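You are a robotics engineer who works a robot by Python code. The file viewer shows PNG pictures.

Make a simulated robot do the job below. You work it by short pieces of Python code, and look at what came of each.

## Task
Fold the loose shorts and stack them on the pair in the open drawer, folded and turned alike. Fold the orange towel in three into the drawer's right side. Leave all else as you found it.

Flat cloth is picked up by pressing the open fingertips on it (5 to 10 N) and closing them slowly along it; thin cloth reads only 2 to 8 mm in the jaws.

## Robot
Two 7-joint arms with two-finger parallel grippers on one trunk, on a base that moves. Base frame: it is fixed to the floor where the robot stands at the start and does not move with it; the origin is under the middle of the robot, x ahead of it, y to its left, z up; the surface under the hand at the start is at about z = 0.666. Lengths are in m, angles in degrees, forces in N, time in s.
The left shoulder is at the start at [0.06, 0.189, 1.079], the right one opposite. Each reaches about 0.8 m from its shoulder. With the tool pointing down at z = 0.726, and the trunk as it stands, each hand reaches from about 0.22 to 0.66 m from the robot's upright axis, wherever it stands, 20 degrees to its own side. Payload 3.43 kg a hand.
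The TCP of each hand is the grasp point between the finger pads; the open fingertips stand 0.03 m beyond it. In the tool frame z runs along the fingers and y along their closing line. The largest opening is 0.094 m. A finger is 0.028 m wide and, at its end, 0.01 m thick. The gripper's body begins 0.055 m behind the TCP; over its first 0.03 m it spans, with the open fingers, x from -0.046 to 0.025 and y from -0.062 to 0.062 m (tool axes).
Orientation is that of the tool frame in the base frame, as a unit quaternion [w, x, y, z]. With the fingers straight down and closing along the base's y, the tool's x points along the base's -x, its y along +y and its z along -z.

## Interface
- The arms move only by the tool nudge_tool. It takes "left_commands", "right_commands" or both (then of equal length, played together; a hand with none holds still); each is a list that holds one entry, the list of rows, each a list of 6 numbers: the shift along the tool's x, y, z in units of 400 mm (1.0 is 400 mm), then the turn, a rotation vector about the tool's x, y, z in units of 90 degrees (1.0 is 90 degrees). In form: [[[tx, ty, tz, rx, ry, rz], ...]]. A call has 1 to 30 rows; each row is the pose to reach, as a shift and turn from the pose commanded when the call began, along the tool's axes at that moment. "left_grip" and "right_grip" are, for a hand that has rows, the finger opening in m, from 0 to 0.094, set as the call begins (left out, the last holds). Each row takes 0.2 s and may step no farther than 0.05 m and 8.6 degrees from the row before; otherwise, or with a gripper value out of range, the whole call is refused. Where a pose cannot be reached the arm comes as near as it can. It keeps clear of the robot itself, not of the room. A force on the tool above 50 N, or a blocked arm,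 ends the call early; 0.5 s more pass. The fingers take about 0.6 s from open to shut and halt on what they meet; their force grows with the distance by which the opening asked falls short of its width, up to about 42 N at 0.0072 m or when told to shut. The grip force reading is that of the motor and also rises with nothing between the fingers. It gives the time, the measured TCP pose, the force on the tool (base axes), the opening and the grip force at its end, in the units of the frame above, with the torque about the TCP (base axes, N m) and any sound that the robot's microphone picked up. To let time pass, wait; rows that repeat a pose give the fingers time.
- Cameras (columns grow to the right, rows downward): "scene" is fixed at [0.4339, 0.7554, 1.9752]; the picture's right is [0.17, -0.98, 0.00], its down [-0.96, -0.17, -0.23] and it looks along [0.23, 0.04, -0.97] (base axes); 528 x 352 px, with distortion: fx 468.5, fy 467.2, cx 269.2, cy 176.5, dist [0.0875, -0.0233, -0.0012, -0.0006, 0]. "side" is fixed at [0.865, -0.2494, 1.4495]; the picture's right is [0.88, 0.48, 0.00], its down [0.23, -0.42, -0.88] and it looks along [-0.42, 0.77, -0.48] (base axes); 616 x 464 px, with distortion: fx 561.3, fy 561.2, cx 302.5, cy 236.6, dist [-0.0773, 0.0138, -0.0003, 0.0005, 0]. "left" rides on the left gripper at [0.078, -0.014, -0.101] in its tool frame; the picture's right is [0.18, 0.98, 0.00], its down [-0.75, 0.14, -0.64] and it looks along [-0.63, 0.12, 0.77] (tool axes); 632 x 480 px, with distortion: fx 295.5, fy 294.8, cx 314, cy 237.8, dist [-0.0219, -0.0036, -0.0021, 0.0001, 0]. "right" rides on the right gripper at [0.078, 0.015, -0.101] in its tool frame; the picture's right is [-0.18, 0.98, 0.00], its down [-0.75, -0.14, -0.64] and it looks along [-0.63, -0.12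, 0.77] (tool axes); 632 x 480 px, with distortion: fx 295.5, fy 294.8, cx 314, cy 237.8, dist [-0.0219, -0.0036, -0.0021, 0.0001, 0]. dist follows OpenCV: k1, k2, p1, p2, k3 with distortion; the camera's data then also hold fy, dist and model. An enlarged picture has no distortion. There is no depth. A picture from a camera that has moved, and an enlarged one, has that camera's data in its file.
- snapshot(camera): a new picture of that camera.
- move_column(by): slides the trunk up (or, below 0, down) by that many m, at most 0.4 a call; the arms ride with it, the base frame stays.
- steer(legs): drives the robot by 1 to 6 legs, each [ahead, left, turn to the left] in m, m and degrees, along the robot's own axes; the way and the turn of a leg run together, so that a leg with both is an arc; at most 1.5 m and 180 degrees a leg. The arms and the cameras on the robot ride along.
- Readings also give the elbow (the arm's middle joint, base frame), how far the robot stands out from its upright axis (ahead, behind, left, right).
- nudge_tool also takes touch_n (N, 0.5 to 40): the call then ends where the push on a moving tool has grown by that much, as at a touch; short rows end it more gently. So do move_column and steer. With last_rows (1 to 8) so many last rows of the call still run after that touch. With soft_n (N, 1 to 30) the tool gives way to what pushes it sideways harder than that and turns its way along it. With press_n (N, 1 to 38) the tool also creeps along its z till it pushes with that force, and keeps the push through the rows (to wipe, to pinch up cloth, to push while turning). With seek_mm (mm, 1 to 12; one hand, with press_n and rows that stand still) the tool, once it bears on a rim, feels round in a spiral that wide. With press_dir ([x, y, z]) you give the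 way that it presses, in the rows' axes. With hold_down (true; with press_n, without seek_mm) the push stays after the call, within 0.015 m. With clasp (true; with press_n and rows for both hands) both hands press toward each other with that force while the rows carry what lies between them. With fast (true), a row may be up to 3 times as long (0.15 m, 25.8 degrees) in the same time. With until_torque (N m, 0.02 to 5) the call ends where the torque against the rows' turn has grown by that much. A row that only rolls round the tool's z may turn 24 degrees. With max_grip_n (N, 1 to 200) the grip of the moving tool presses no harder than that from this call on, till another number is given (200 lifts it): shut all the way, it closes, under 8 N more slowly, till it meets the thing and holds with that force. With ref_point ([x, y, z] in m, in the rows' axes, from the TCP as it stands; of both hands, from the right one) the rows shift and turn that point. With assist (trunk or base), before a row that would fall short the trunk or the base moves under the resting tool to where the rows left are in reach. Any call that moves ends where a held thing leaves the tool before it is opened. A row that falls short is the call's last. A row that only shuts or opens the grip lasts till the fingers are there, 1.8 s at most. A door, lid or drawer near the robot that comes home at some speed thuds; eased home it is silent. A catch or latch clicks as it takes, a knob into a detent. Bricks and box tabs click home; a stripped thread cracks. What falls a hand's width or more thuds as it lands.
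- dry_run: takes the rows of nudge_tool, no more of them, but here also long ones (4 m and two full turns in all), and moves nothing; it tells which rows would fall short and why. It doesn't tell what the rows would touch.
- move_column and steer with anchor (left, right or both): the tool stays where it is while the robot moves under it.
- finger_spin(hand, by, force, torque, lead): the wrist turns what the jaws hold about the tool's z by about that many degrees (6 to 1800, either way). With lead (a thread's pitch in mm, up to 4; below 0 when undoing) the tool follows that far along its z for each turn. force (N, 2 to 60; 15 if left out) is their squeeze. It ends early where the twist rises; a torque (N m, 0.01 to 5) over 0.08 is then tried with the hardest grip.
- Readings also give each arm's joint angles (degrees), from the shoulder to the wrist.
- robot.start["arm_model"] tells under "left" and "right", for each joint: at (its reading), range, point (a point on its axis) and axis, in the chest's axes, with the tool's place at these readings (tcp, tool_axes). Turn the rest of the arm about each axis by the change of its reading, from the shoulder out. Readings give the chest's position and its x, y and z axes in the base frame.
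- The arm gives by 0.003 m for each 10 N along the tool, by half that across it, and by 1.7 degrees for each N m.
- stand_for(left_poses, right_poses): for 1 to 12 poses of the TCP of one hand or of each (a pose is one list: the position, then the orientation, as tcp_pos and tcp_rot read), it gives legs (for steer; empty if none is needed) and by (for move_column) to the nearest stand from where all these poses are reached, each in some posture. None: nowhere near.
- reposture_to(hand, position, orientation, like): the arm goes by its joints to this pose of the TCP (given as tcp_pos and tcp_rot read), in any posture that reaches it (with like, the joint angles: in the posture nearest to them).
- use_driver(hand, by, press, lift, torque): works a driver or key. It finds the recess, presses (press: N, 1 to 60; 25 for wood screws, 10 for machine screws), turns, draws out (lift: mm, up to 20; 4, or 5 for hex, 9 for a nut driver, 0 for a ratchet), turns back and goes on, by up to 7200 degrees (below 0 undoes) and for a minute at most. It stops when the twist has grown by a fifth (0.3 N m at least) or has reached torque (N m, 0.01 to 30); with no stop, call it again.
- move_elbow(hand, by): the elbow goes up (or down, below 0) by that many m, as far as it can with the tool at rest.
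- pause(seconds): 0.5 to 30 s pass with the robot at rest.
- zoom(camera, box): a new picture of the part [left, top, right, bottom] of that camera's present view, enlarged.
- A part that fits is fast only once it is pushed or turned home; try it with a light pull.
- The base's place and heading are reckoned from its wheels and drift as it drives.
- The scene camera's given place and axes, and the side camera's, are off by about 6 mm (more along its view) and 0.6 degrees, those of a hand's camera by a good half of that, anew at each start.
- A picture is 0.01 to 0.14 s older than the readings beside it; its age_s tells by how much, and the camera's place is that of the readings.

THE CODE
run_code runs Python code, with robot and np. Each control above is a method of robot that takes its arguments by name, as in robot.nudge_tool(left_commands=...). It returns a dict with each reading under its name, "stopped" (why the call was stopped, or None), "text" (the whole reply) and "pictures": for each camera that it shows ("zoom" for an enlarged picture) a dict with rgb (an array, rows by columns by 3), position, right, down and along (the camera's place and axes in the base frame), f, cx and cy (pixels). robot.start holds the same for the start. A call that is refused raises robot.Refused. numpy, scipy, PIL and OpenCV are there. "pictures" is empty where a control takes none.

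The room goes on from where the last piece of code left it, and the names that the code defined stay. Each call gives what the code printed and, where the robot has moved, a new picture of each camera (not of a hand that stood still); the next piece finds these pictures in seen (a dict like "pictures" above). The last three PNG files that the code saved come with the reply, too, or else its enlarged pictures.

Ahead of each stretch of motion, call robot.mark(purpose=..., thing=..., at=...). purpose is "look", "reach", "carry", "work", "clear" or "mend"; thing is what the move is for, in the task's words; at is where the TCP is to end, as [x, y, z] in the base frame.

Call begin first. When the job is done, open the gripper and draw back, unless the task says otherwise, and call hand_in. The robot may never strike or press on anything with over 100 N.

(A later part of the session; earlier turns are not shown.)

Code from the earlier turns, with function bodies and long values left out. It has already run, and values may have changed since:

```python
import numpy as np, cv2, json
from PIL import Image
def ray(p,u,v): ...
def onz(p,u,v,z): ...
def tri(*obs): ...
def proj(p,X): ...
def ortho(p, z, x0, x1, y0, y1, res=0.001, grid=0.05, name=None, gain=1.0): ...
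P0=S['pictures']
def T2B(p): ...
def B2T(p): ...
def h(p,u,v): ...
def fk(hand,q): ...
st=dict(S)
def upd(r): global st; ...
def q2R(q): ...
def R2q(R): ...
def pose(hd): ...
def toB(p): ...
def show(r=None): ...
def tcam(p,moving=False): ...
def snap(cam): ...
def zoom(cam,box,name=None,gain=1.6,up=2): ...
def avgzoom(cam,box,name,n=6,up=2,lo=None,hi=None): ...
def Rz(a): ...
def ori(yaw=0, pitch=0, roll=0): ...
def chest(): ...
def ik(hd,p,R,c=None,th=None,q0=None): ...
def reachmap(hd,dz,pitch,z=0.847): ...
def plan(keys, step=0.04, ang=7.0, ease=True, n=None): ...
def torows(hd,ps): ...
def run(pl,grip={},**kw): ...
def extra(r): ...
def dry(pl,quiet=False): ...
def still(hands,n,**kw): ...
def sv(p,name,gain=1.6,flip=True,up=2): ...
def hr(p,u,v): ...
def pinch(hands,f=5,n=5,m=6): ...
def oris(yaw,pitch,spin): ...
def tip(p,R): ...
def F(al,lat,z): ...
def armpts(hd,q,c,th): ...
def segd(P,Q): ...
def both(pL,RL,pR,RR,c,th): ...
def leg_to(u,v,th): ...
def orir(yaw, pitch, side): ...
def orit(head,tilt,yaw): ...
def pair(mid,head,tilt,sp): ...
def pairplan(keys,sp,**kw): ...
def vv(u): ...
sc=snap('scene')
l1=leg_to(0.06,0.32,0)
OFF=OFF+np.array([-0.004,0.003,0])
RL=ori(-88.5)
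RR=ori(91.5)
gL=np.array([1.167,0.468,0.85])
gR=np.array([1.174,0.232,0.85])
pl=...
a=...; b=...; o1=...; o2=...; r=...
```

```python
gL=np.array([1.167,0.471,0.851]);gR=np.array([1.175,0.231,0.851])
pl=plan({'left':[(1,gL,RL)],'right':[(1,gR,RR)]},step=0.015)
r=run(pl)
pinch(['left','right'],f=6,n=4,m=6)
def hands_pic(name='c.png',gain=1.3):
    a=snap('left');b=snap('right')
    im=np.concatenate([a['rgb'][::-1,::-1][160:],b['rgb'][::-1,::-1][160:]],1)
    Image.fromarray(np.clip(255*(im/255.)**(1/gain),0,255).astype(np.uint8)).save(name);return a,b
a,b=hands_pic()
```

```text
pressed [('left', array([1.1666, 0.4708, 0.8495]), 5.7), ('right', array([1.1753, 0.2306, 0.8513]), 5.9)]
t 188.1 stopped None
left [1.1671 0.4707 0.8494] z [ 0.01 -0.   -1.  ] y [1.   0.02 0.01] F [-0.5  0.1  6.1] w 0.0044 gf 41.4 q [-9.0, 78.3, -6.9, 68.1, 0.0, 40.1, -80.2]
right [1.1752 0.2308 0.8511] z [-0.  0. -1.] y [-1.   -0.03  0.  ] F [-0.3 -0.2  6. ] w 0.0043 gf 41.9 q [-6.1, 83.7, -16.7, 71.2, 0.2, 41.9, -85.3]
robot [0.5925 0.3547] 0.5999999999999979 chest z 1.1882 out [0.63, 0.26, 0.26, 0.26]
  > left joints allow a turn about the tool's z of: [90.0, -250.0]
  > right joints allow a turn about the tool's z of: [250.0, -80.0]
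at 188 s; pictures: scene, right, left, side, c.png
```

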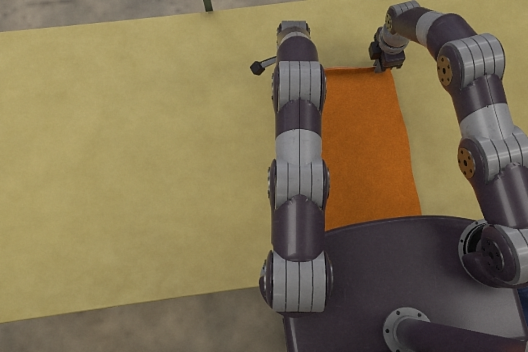

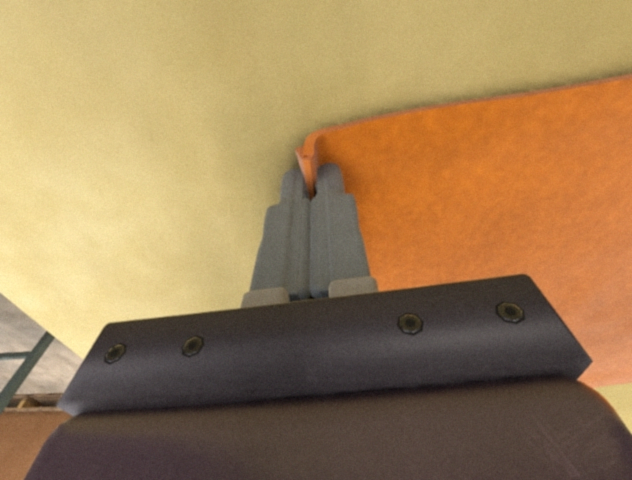

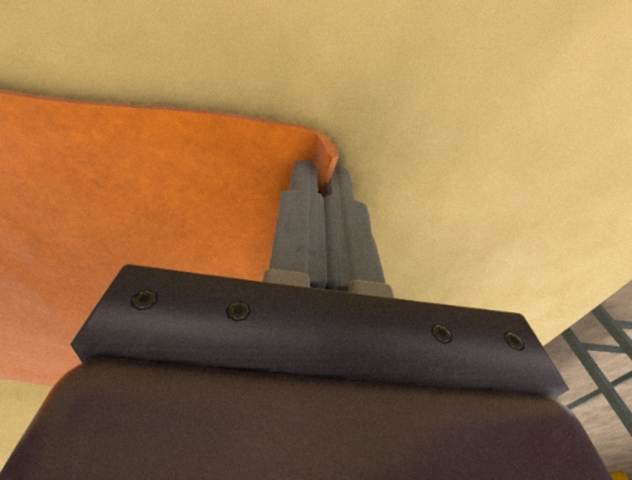

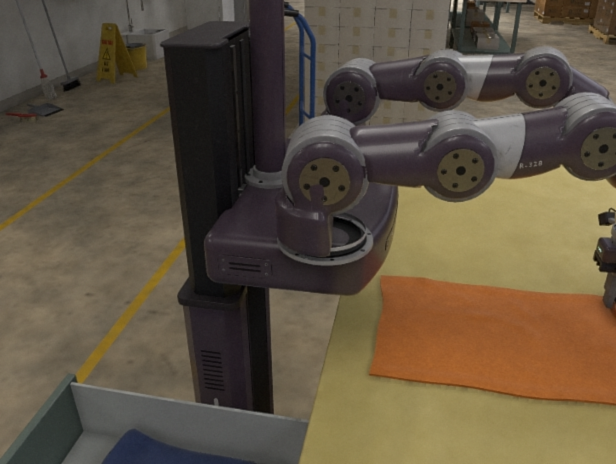

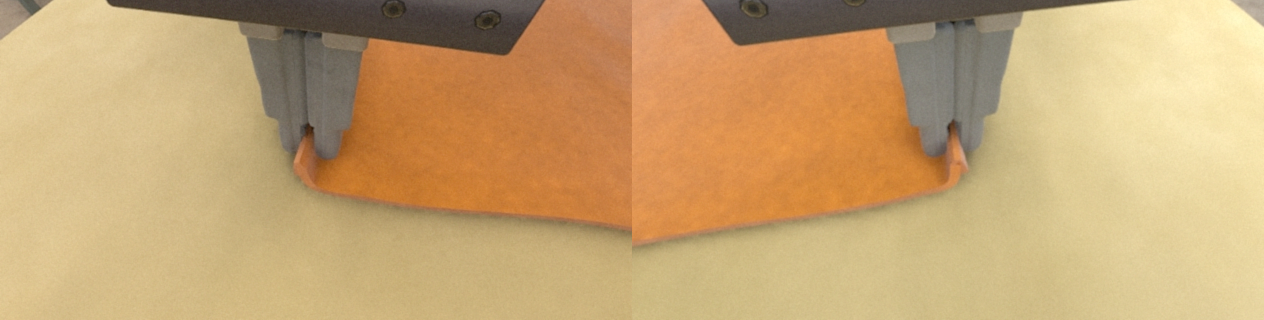

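```python
sd=snap('side')
print(onz(sd,381,277,0.821),onz(sd,370,374,0.821),onz(tcam(P0['side']),370,275.5,0.821),onz(tcam(P0['side']),358,374,0.821))
SP=0.241
pl=pairplan([(0.5,[1.152,0.3505,0.872],1.7,5),(1,[1.115,0.350,0.908],1.7,14)],SP,step=0.025)
if dry(pl):
    robot.mark(purpose='work',thing='orange towel',at=toB([0.925,0.227,0.855]))
    r=run(pl);show()
    if min(st['left_grip_width'],st['right_grip_width'])>0.0015:
        r=upd(robot.steer(legs=[[-0.135,0,0]]));show();extra(r)
        a,b=hands_pic()
```

```text
[0.7209 0.4854 0.821 ] [0.7255 0.1937 0.821 ] [0.6982 0.4867 0.821 ] [0.7065 0.19   0.821 ]
6 rows: every row is in reach
t 189.8 stopped None
left [1.1032 0.4693 0.9349] z [ 0.23  0.01 -0.97] y [0.97 0.03 0.23] F [ 0.3 -0.1  0.1] w 0.0043 gf 42.0 q [-11.6, 48.8, 2.1, 104.2, -14.7, 11.9, -63.3]
right [1.1106 0.2294 0.9345] z [ 0.24  0.01 -0.97] y [-0.97 -0.02 -0.24] F [ 0.3  0.  -0.6] w 0.0042 gf 41.7 q [-7.7, 55.2, -10.6, 111.5, -9.4, 9.9, -74.0]
robot [0.5925 0.3547] 0.5999999999999979 chest z 1.1882 out [0.55, 0.26, 0.27, 0.26]
t 191.3 stopped None
left [0.9745 0.4664 0.9329] z [ 0.23  0.01 -0.97] y [0.97 0.03 0.23] F [ 0.2 -0.2 -0.2] w 0.0043 gf 42.0 q [-11.5, 49.1, 2.0, 103.9, -14.1, 12.1, -63.8]
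right [0.9804 0.2257 0.932 ] z [ 0.24  0.01 -0.97] y [-0.97 -0.02 -0.24] F [ 0.2  0.2 -0.4] w 0.0042 gf 41.8 q [-7.7, 55.5, -10.7, 111.2, -9.1, 10.1, -74.3]
robot [0.4618 0.3584] 0.5 chest z 1.188 out [0.56, 0.25, 0.27, 0.26]
at 191 s; pictures: scene, right, left, side, c.png
```

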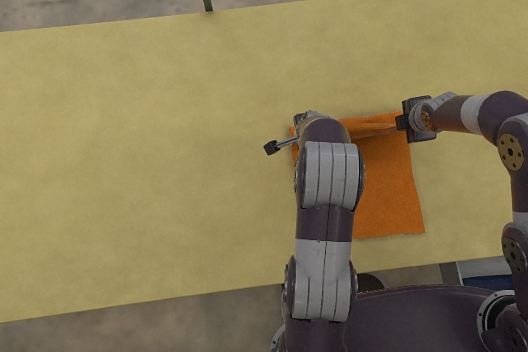

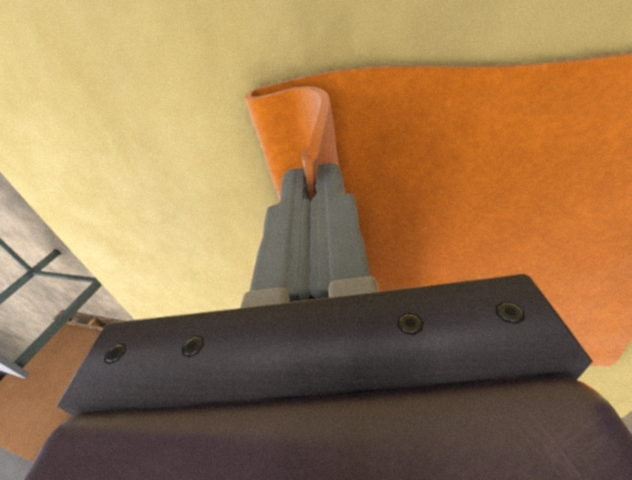

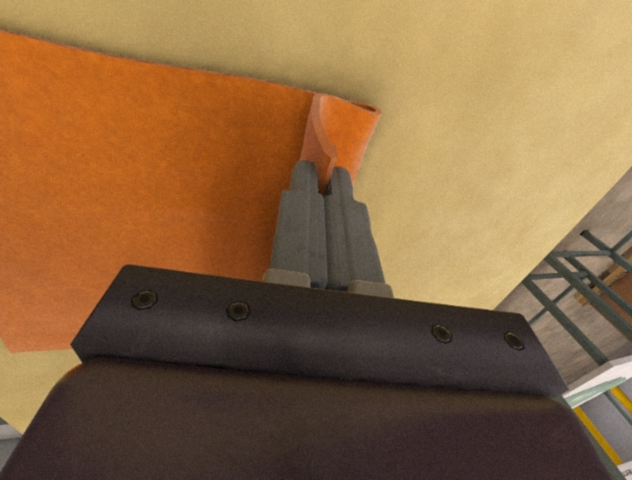

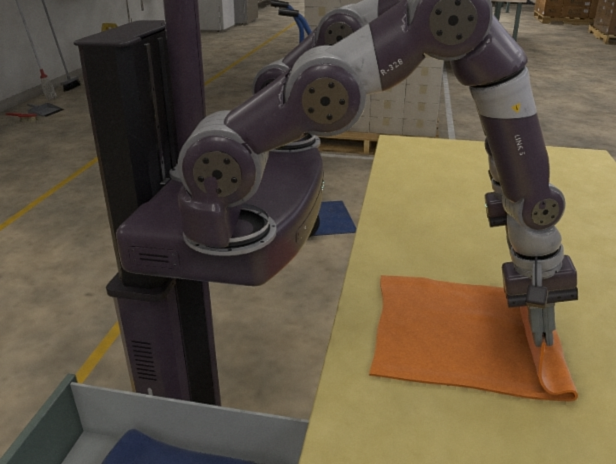

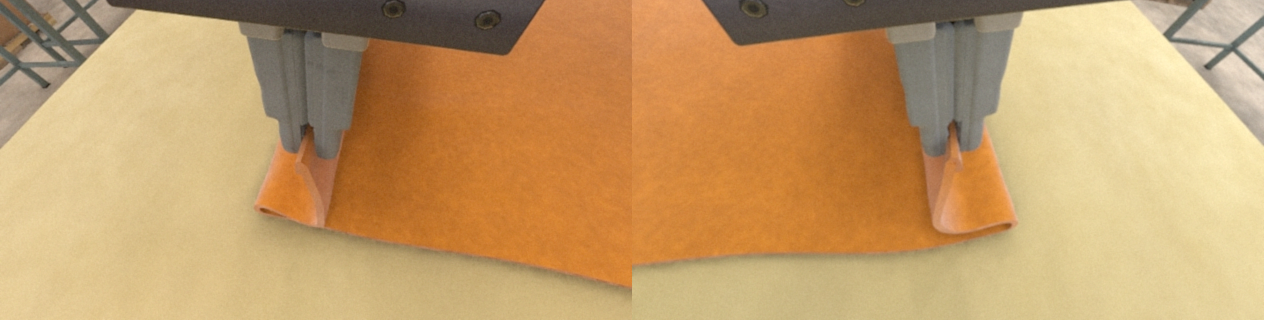

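```python
sd=snap('side');sc=snap('scene')
print('nose',onz(sd,577,396,0.824),onz(b,248,96,0.824),onz(a,381,112,0.824),'near',onz(sc,425,233,0.821),onz(sd,370,374,0.821),onz(b,618,364,0.821))
pl=pairplan([(0.5,[0.955,0.346,0.868],1.0,28),(1,[0.938,0.346,0.834],1.0,38)],SP,step=0.02)
if dry(pl):
    r=run(pl);show();extra(r)
    a,b=hands_pic()
    za=avgzoom('side',[440,300,616,420],'a.png',n=1)
```

```text
nose [1.0466 0.1987 0.824 ] [1.0493 0.1974 0.824 ] [1.0468 0.4885 0.824 ] near [0.7248 0.1981 0.821 ] [0.7255 0.1937 0.821 ] [0.7094 0.5018 0.821 ]
6 rows: right hand would fall short: row 4 (row 4: joint 3 at its end (1 is at the shoulder); short by 0.006 m and 1.0 degrees; another posture of the arm reaches the last pose; with assist the robot looks for a place from which the rows are in reach)
at 192 s; pictures: scene, side
```

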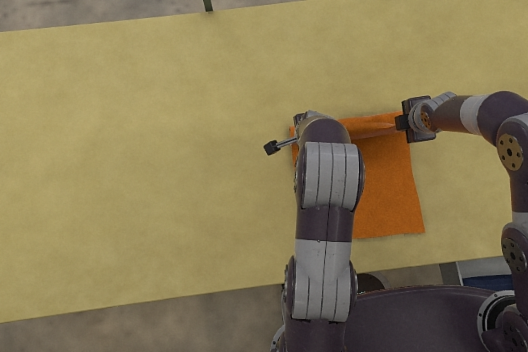

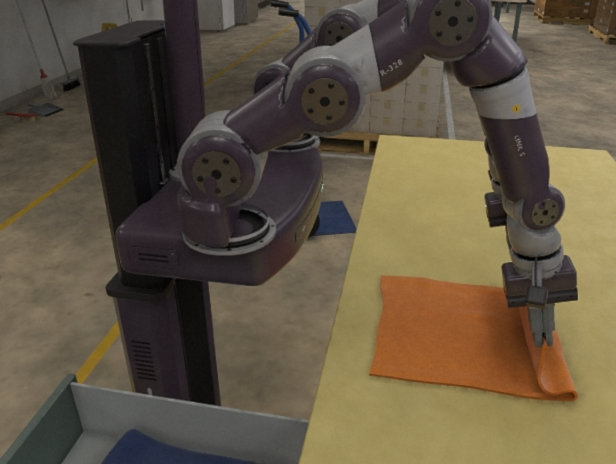

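```python
pl=pairplan([(0.5,[0.955,0.346,0.868],1.0,12),(1,[0.937,0.346,0.832],1.0,8)],SP,step=0.02)
if dry(pl):
    r=run(pl);show();extra(r)
    a,b=hands_pic('a.png')
    pl=pairplan([(0.2,[0.932,0.346,0.831],1.0,8),(0.65,[0.885,0.346,0.833],1.0,4),(1,[0.84,0.346,0.885],1.0,0)],SP,step=0.018)
    if dry(pl):
        robot.mark(purpose='clear',thing='orange towel',at=toB([0.84,0.226,0.915]))
        r=run(pl,{'left':0.022,'right':0.022});show();extra(r)
        a,b=hands_pic()
        za=avgzoom('side',[350,260,616,420],'b.png',n=1)
```

```text
6 rows: every row is in reach
left off by 0.0042
t 193.6 stopped None
left [0.9271 0.4663 0.8638] z [ 0.14  0.   -0.99] y [0.99 0.02 0.14] F [ 0.2 -0.3  2.5] w 0.0043 gf 41.9 q [-12.2, 55.9, 5.9, 104.4, -17.7, 5.9, -59.6]
right [0.9324 0.2261 0.8647] z [ 0.14  0.   -0.99] y [-0.99 -0.02 -0.14] F [0.2 0.7 4.1] w 0.0041 gf 42.0 q [-8.4, 61.8, -6.1, 111.4, -14.3, 4.8, -68.0]
robot [0.4617 0.3584] 0.5 chest z 1.1882 out [0.51, 0.26, 0.27, 0.26]
  > left joints allow a turn about the tool's z of: [110.0, -240.0]
  > right joints allow a turn about the tool's z of: [240.0, -100.0]
12 rows: every row is in reach
t 196.4 stopped None
left [0.8381 0.4664 0.9141] z [ 0.  0. -1.] y [1.   0.02 0.  ] F [-0.   0.2  0.1] w 0.0223 gf 0.1 q [-14.4, 43.5, 5.5, 122.3, -1.9, 8.6, -73.3]
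right [0.8424 0.2247 0.9139] z [-0.  0. -1.] y [-1.   -0.02  0.  ] F [ 0.4 -0.1 -0.4] w 0.0221 gf 0.1 q [-9.8, 48.6, -4.4, 128.0, 0.8, 7.9, -81.5]
robot [0.4617 0.3584] 0.5 chest z 1.1881 out [0.43, 0.26, 0.27, 0.26]
  > left joints allow a turn about the tool's z of: [100.0, -250.0]
  > right joints allow a turn about the tool's z of: [250.0, -90.0]
at 196 s; pictures: scene, right, left, side, a.png, c.png, b.png
```

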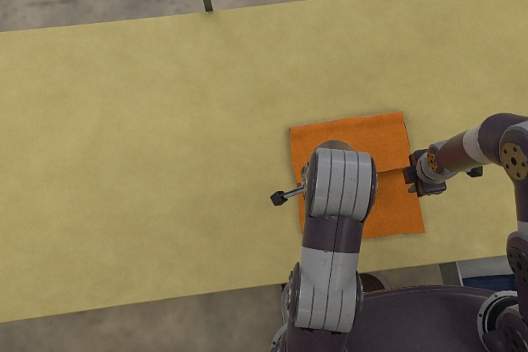

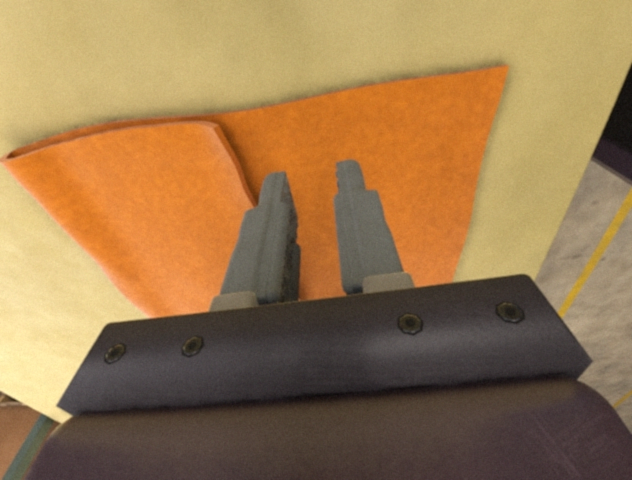

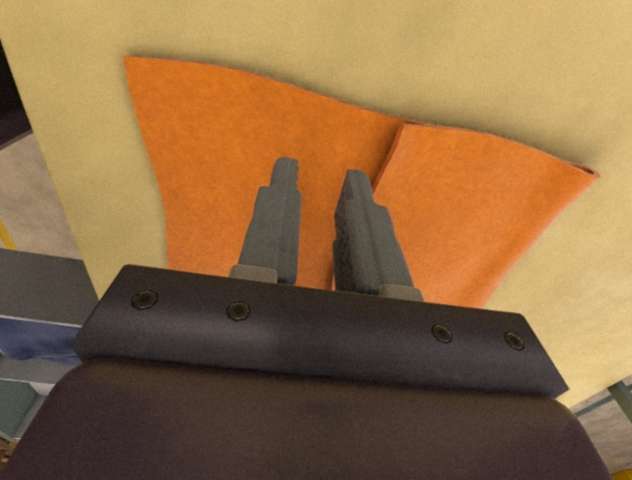

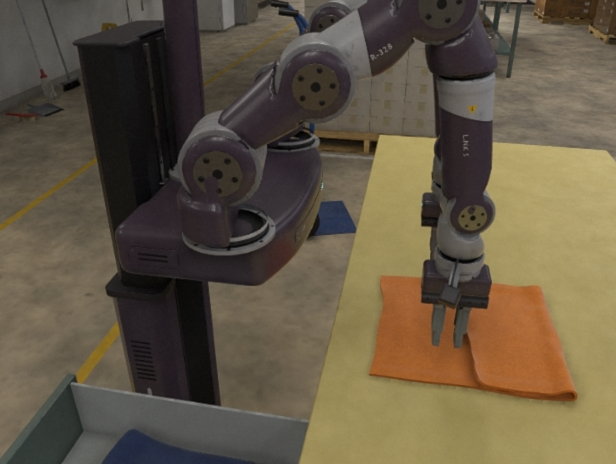

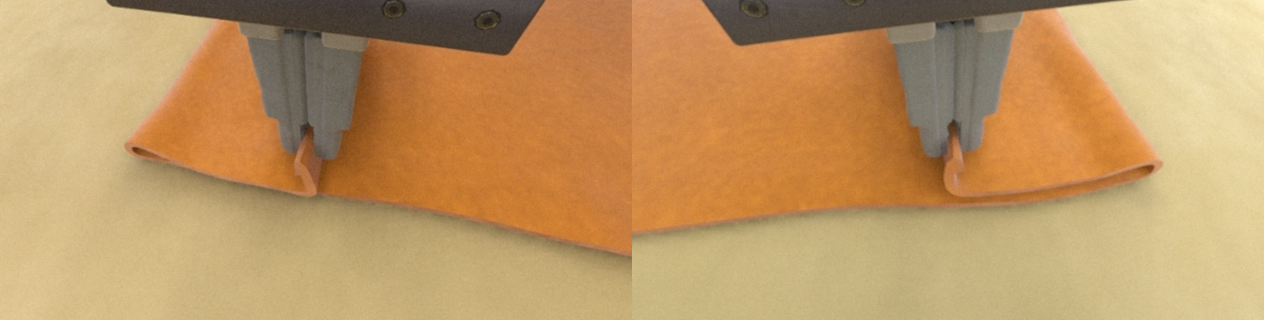

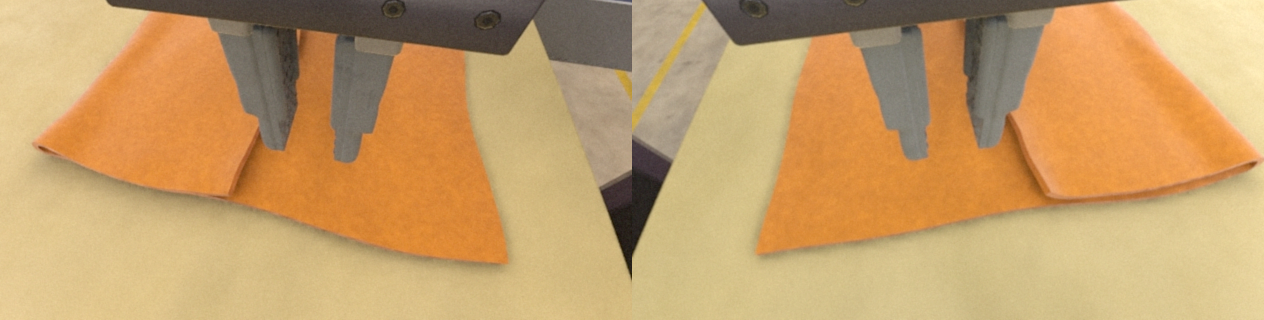

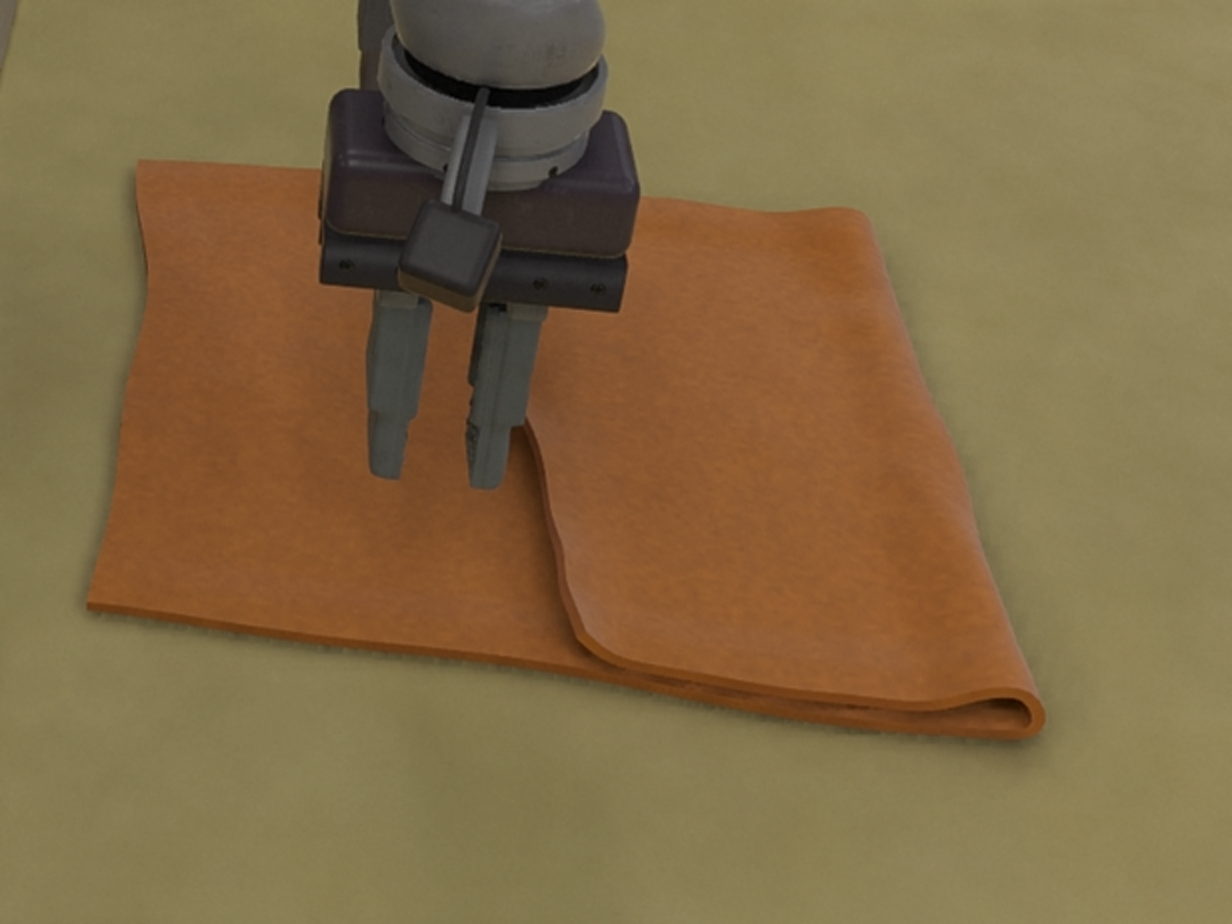

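```python
print('left: near',onz(a,126,57,0.821),'flap',onz(a,404,123,0.83),'nose',onz(a,599,175,0.826))
print('right: near',onz(b,507,66,0.821),'flap',onz(b,216,124,0.832),'nose',onz(b,2,159,0.826))
o1=ortho(a,0.823,0.68,1.10,0.15,0.55,res=0.0007,grid=0.05);o2=ortho(b,0.823,0.68,1.10,0.15,0.55,res=0.0007,grid=0.05)
Image.fromarray(np.concatenate([o1,o2],1)).save('c.png')
gL=np.array([0.735,0.466,0.851]);gR=np.array([0.741,0.226,0.851])
RL=ori(-89);RR=ori(91)
pl=plan({'left':[(0.65,gL+[0.008,0,0.045],RL),(1,gL,RL)],'right':[(0.65,gR+[0.008,0,0.045],RR),(1,gR,RR)]},step=0.025)
dry(pl)
```

```text
left: near [0.7233 0.4956 0.821 ] flap [0.8899 0.4938 0.83  ] nose [1.0453 0.4875 0.826 ]
right: near [0.7234 0.1978 0.821 ] flap [0.8983 0.1984 0.832 ] nose [1.0577 0.1958 0.826 ]
8 rows: every row is in reach
at 196 s; pictures: scene, side, c.png
```

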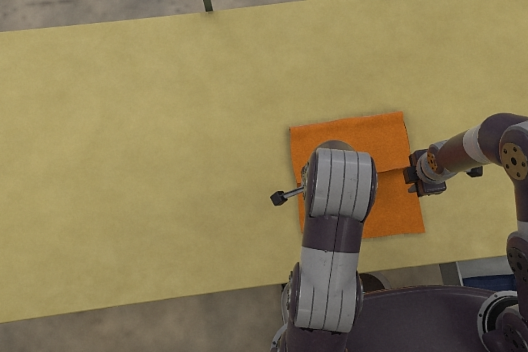

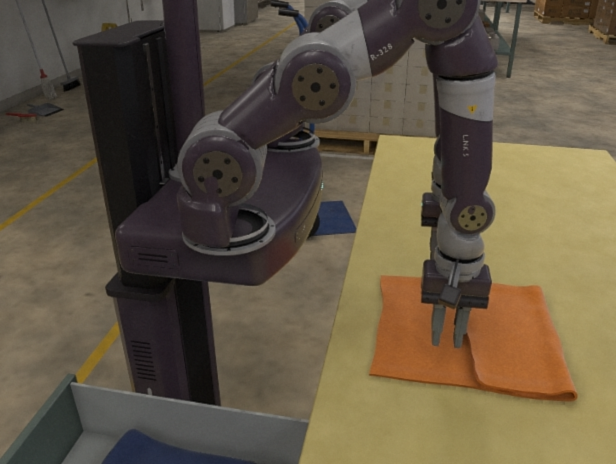

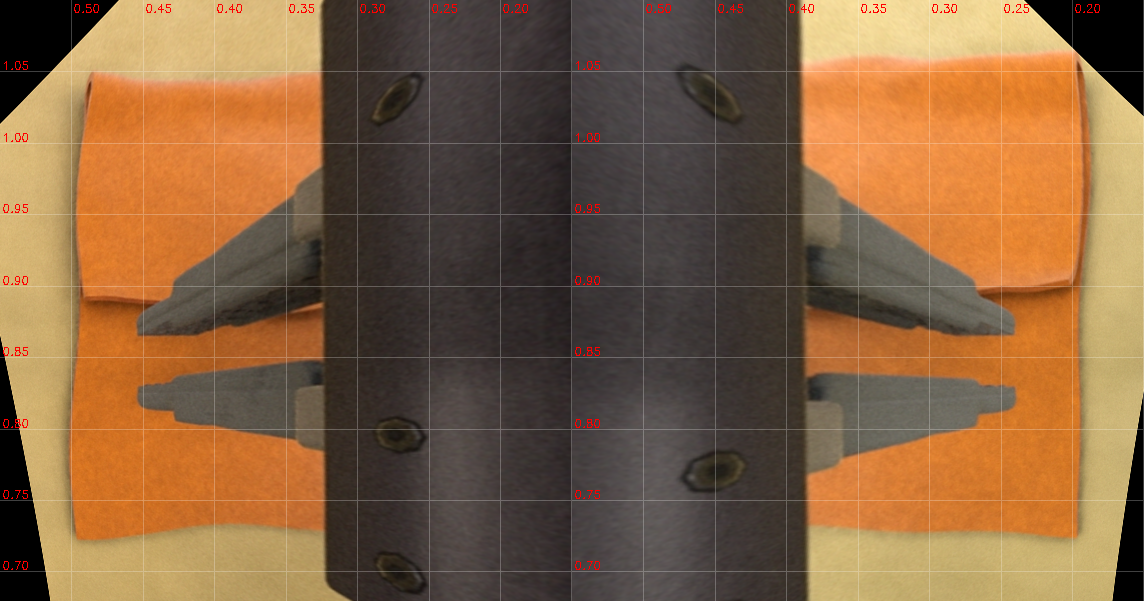

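```python
gL=np.array([0.738,0.467,0.851]);gR=np.array([0.739,0.226,0.851])
pl=plan({'left':[(0.65,gL+[0.008,0,0.045],RL),(1,gL,RL)],'right':[(0.65,gR+[0.008,0,0.045],RR),(1,gR,RR)]},step=0.025)
robot.mark(purpose='reach',thing='orange towel',at=toB(gR))
r=run(pl,{'left':0.05,'right':0.05})
pinch(['left','right'],f=6,n=4,m=6)
a,b=hands_pic()
ortho(snap('scene'),0.826,0.65,1.15,0.10,0.60,res=0.0006,name='a.png');None
```

```text
pressed [('left', array([0.7381, 0.4673, 0.8509]), 5.0), ('right', array([0.739 , 0.2263, 0.8523]), 5.9)]
t 205.6 stopped None
left [0.739  0.4673 0.8512] z [ 0. -0. -1.] y [1.   0.02 0.  ] F [ 0.1 -0.3  6.3] w 0.0044 gf 42.4 q [-19.9, 48.3, 17.0, 131.5, 0.3, -16.9, -69.9]
right [0.7392 0.2263 0.8525] z [ 0.01  0.   -1.  ] y [-1.   -0.02 -0.01] F [0.7 1.2 5.5] w 0.0059 gf 8.5 q [-14.9, 52.6, 9.9, 137.3, 0.0, -20.3, -75.6]
robot [0.4617 0.3584] 0.5 chest z 1.1849 out [0.4, 0.26, 0.27, 0.27]
  > left joints allow a turn about the tool's z of: [100.0, -240.0]
  > right joints allow a turn about the tool's z of: [240.0, -90.0]
at 206 s; pictures: scene, right, left, side, c.png, a.png
```

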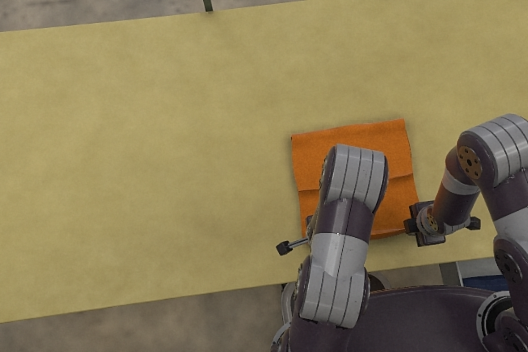

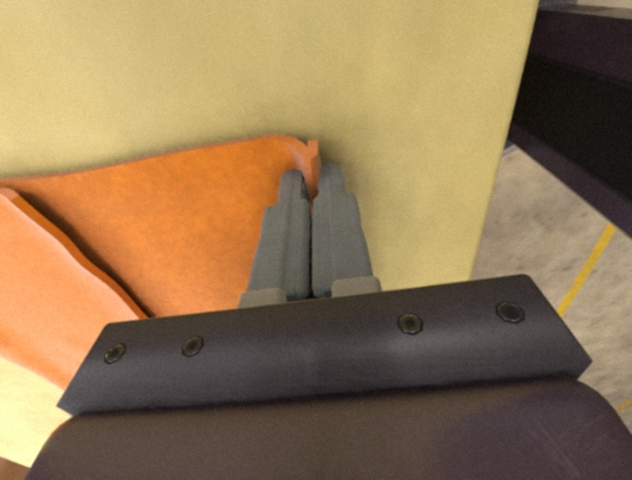

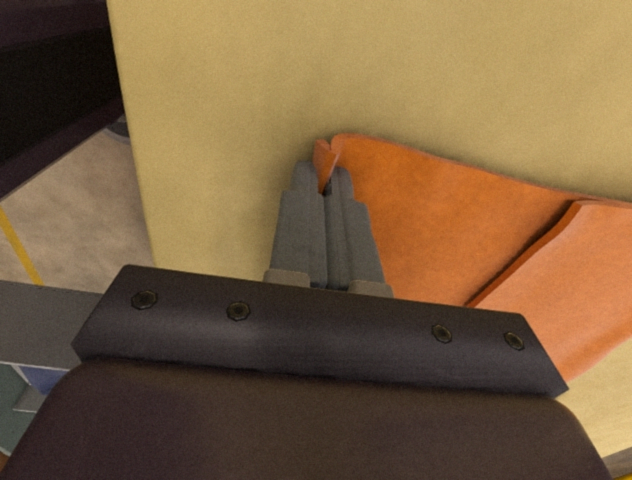

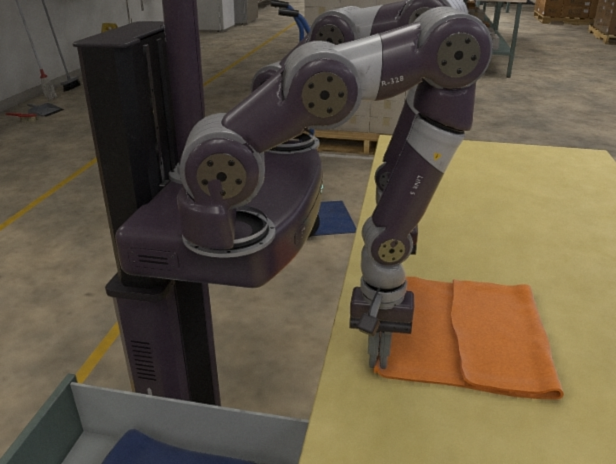

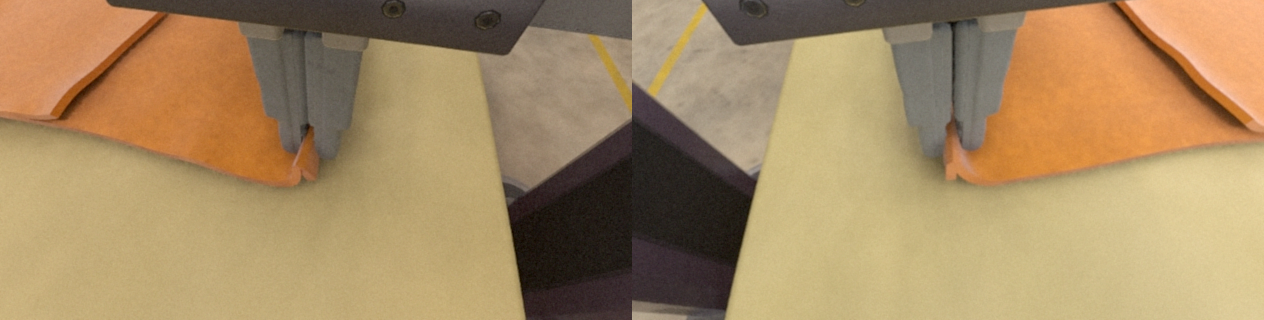

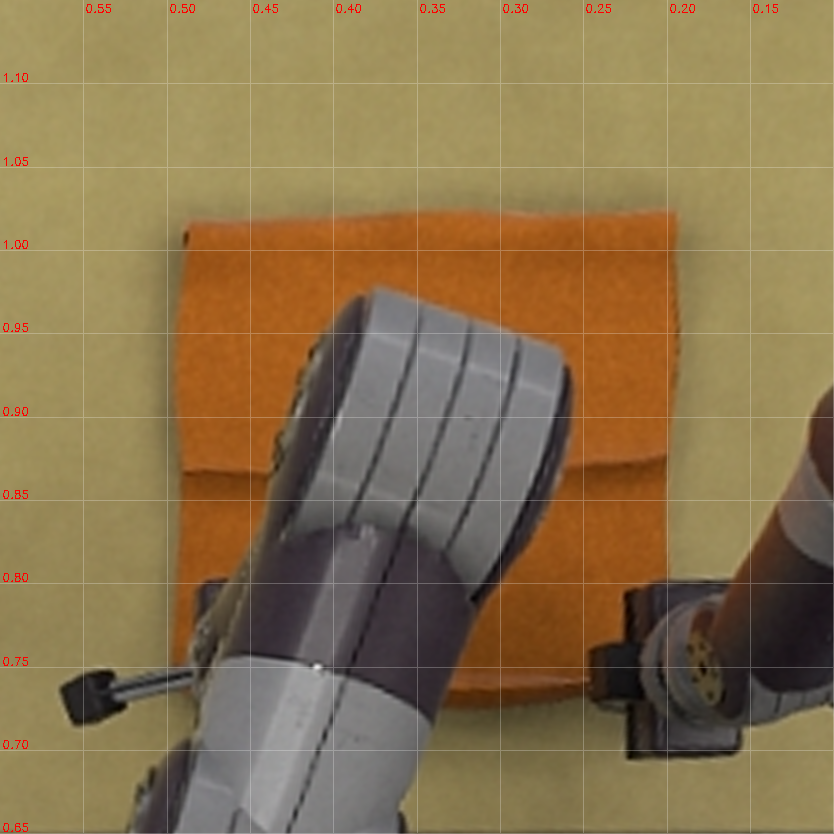

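```python
pl=pairplan([(0.2,[0.755,0.3465,0.872],1.0,0),(0.5,[0.85,0.347,0.918],1.0,0),(0.8,[0.945,0.347,0.88],1.0,0),(1,[0.967,0.347,0.839],1.0,0)],SP,step=0.024)
if dry(pl):
    robot.mark(purpose='work',thing='orange towel',at=toB([0.969,0.226,0.869]))
    r=run(pl);show();extra(r)
    a,b=hands_pic()
    za=avgzoom('side',[400,260,616,420],'b.png',n=1)
```

```text
21 rows: every row is in reach
t 210.3 stopped None
left [0.9646 0.4668 0.8661] z [-0.  0. -1.] y [ 1.    0.01 -0.  ] F [-0.1 -0.8  0.2] w 0.0044 gf 42.1 q [-10.3, 66.4, -7.5, 94.6, 0.1, 26.6, -79.4]
right [0.9688 0.2269 0.866 ] z [-0.  0. -1.] y [-1.   -0.02  0.  ] F [0.  1.1 0.2] w 0.0058 gf 8.7 q [-7.3, 63.4, -1.7, 91.8, 0.0, 26.5, -83.5]
robot [0.4617 0.3584] 0.5 chest z 1.183 out [0.56, 0.26, 0.26, 0.26]
  > left joints allow a turn about the tool's z of: [90.0, -250.0]
  > right joints allow a turn about the tool's z of: [250.0, -90.0]
at 210 s; pictures: scene, right, left, side, c.png, b.png
```

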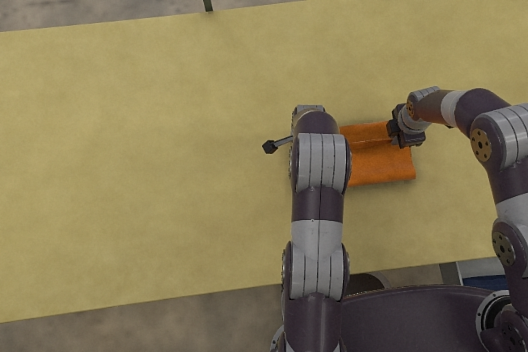

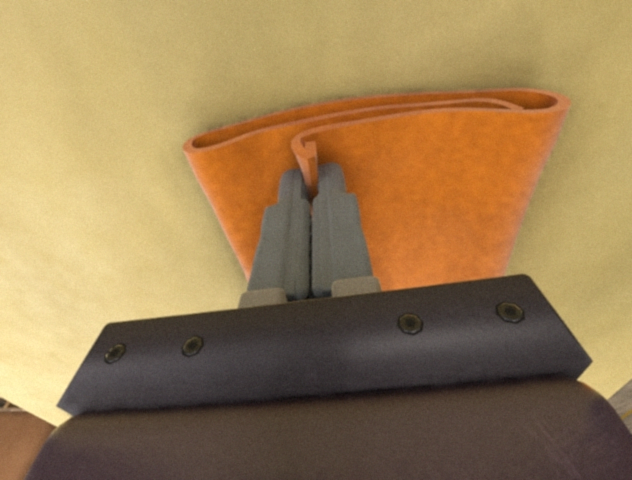

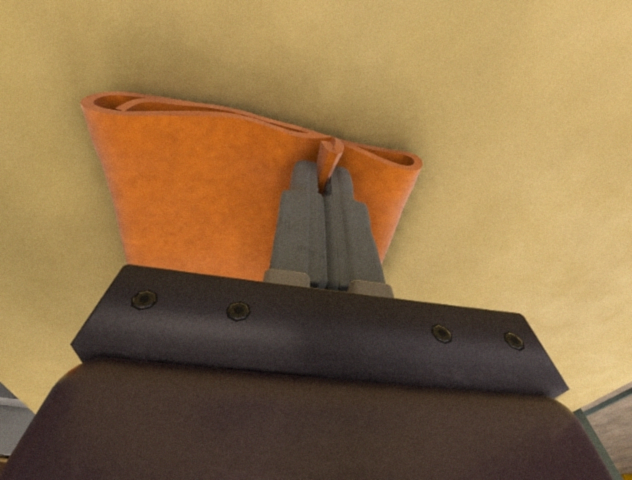

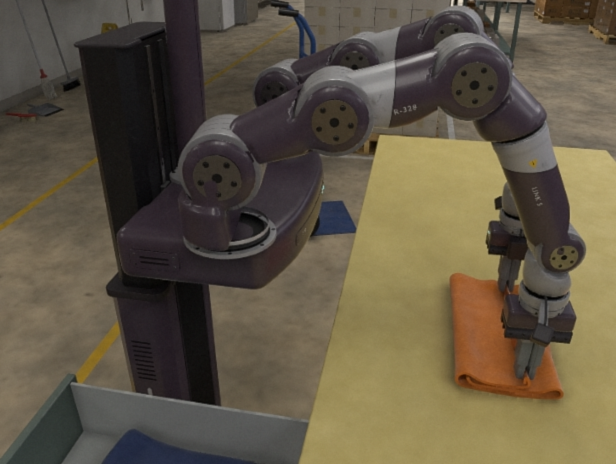

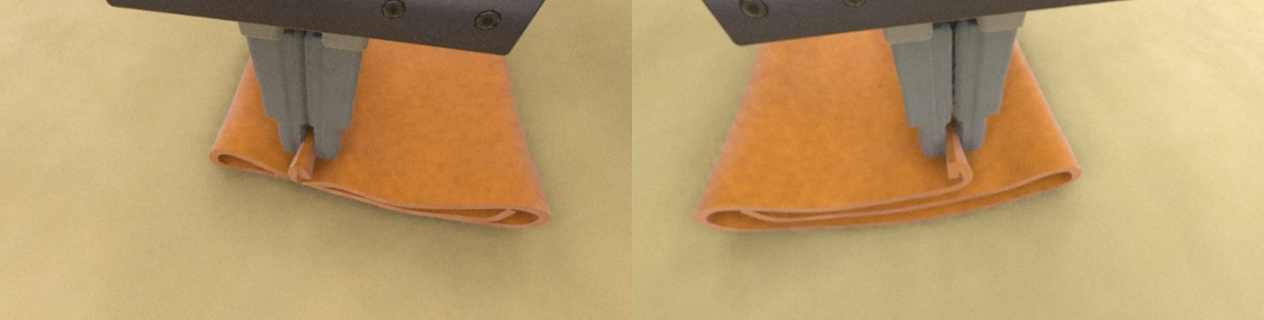

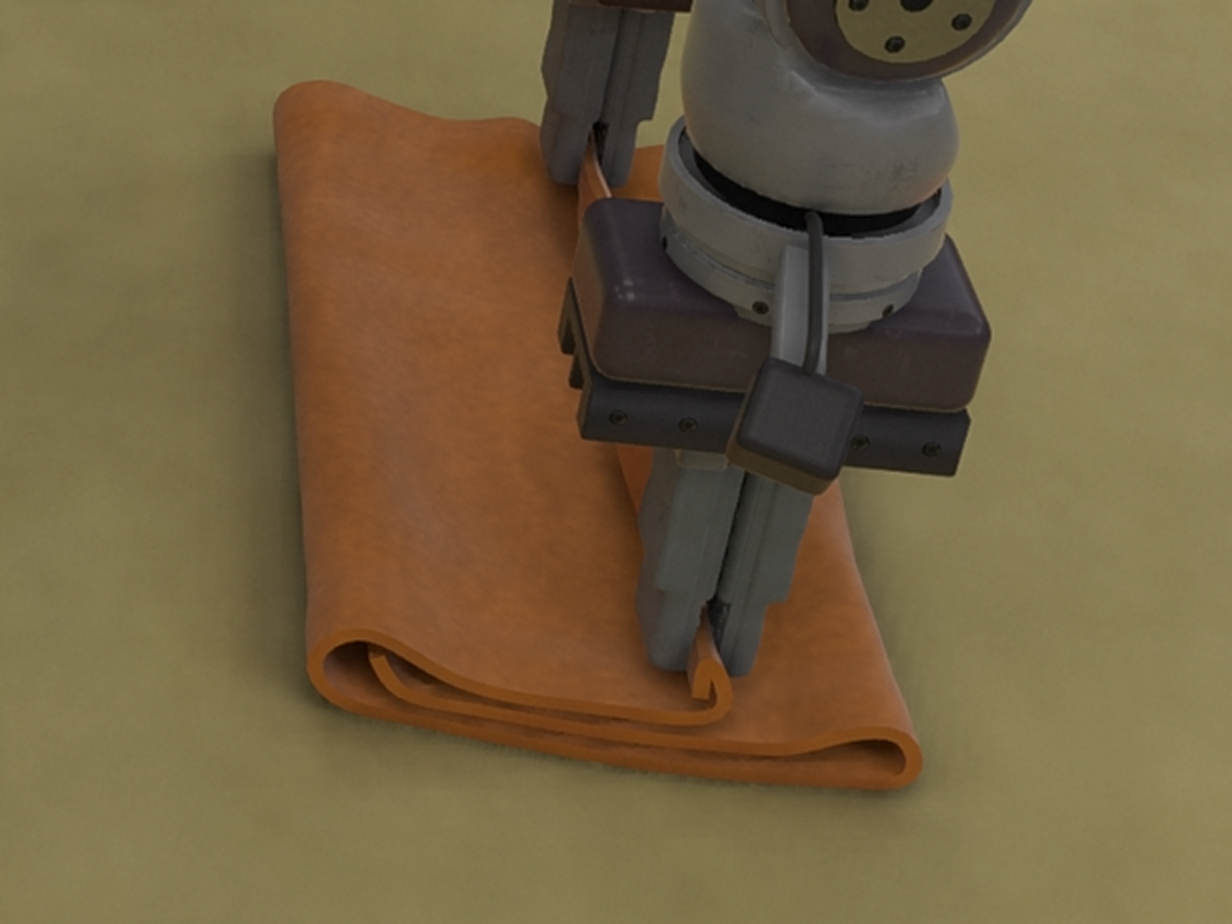

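```python
ks={'left':[],'right':[]}
for f,mid in [(0.08,[0.971,0.347,0.838]),(0.3,[1.012,0.347,0.843]),(0.45,[1.015,0.347,0.885])]:
    l,r_=pair(mid,1.0,0,SP);ks['left'].append((f,*l));ks['right'].append((f,*r_))
ks['left'].append((1,[0.935,0.47,0.93],ori(1)));ks['right'].append((1,[0.938,0.22,0.93],ori(1)))
pl=plan(ks,step=0.022,ang=8.2)
if dry(pl):
    robot.mark(purpose='reach',thing='orange towel',at=toB([0.938,0.22,0.86]))
    r=run(pl,{'left':0.022,'right':0.022});show();extra(r)
    a,b=hands_pic()
    o1=ortho(a,0.828,0.80,1.08,0.15,0.55,res=0.0007,grid=0.05);o2=ortho(b,0.828,0.80,1.08,0.15,0.55,res=0.0007,grid=0.05)
    Image.fromarray(np.concatenate([o1,o2],1)).save('a.png')
    za=avgzoom('side',[400,260,616,420],'b.png',n=1)
```

```text
25 rows: every row is in reach
t 215.8 stopped None
left [0.9349 0.4701 0.9307] z [ 0. -0. -1.] y [-0.02  1.   -0.  ] F [0.2 0.  0.1] w 0.0224 gf 0.1 q [-10.6, 51.8, -3.6, 104.6, -0.1, 27.1, 11.5]
right [0.9377 0.2208 0.9299] z [ 0.   -0.01 -1.  ] y [-0.01  1.   -0.01] F [ 0.   0.1 -0.1] w 0.0218 gf 0.0 q [-7.2, 48.7, 2.1, 102.2, -1.0, 26.8, 7.6]
robot [0.4617 0.3584] 0.5 chest z 1.183 out [0.52, 0.26, 0.26, 0.26]
  > left joints allow a turn about the tool's z of: [180.0, -160.0]
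  > right joints allow a turn about the tool's z of: [160.0, -180.0]
at 216 s; pictures: scene, right, left, side, c.png, a.png, b.png
```

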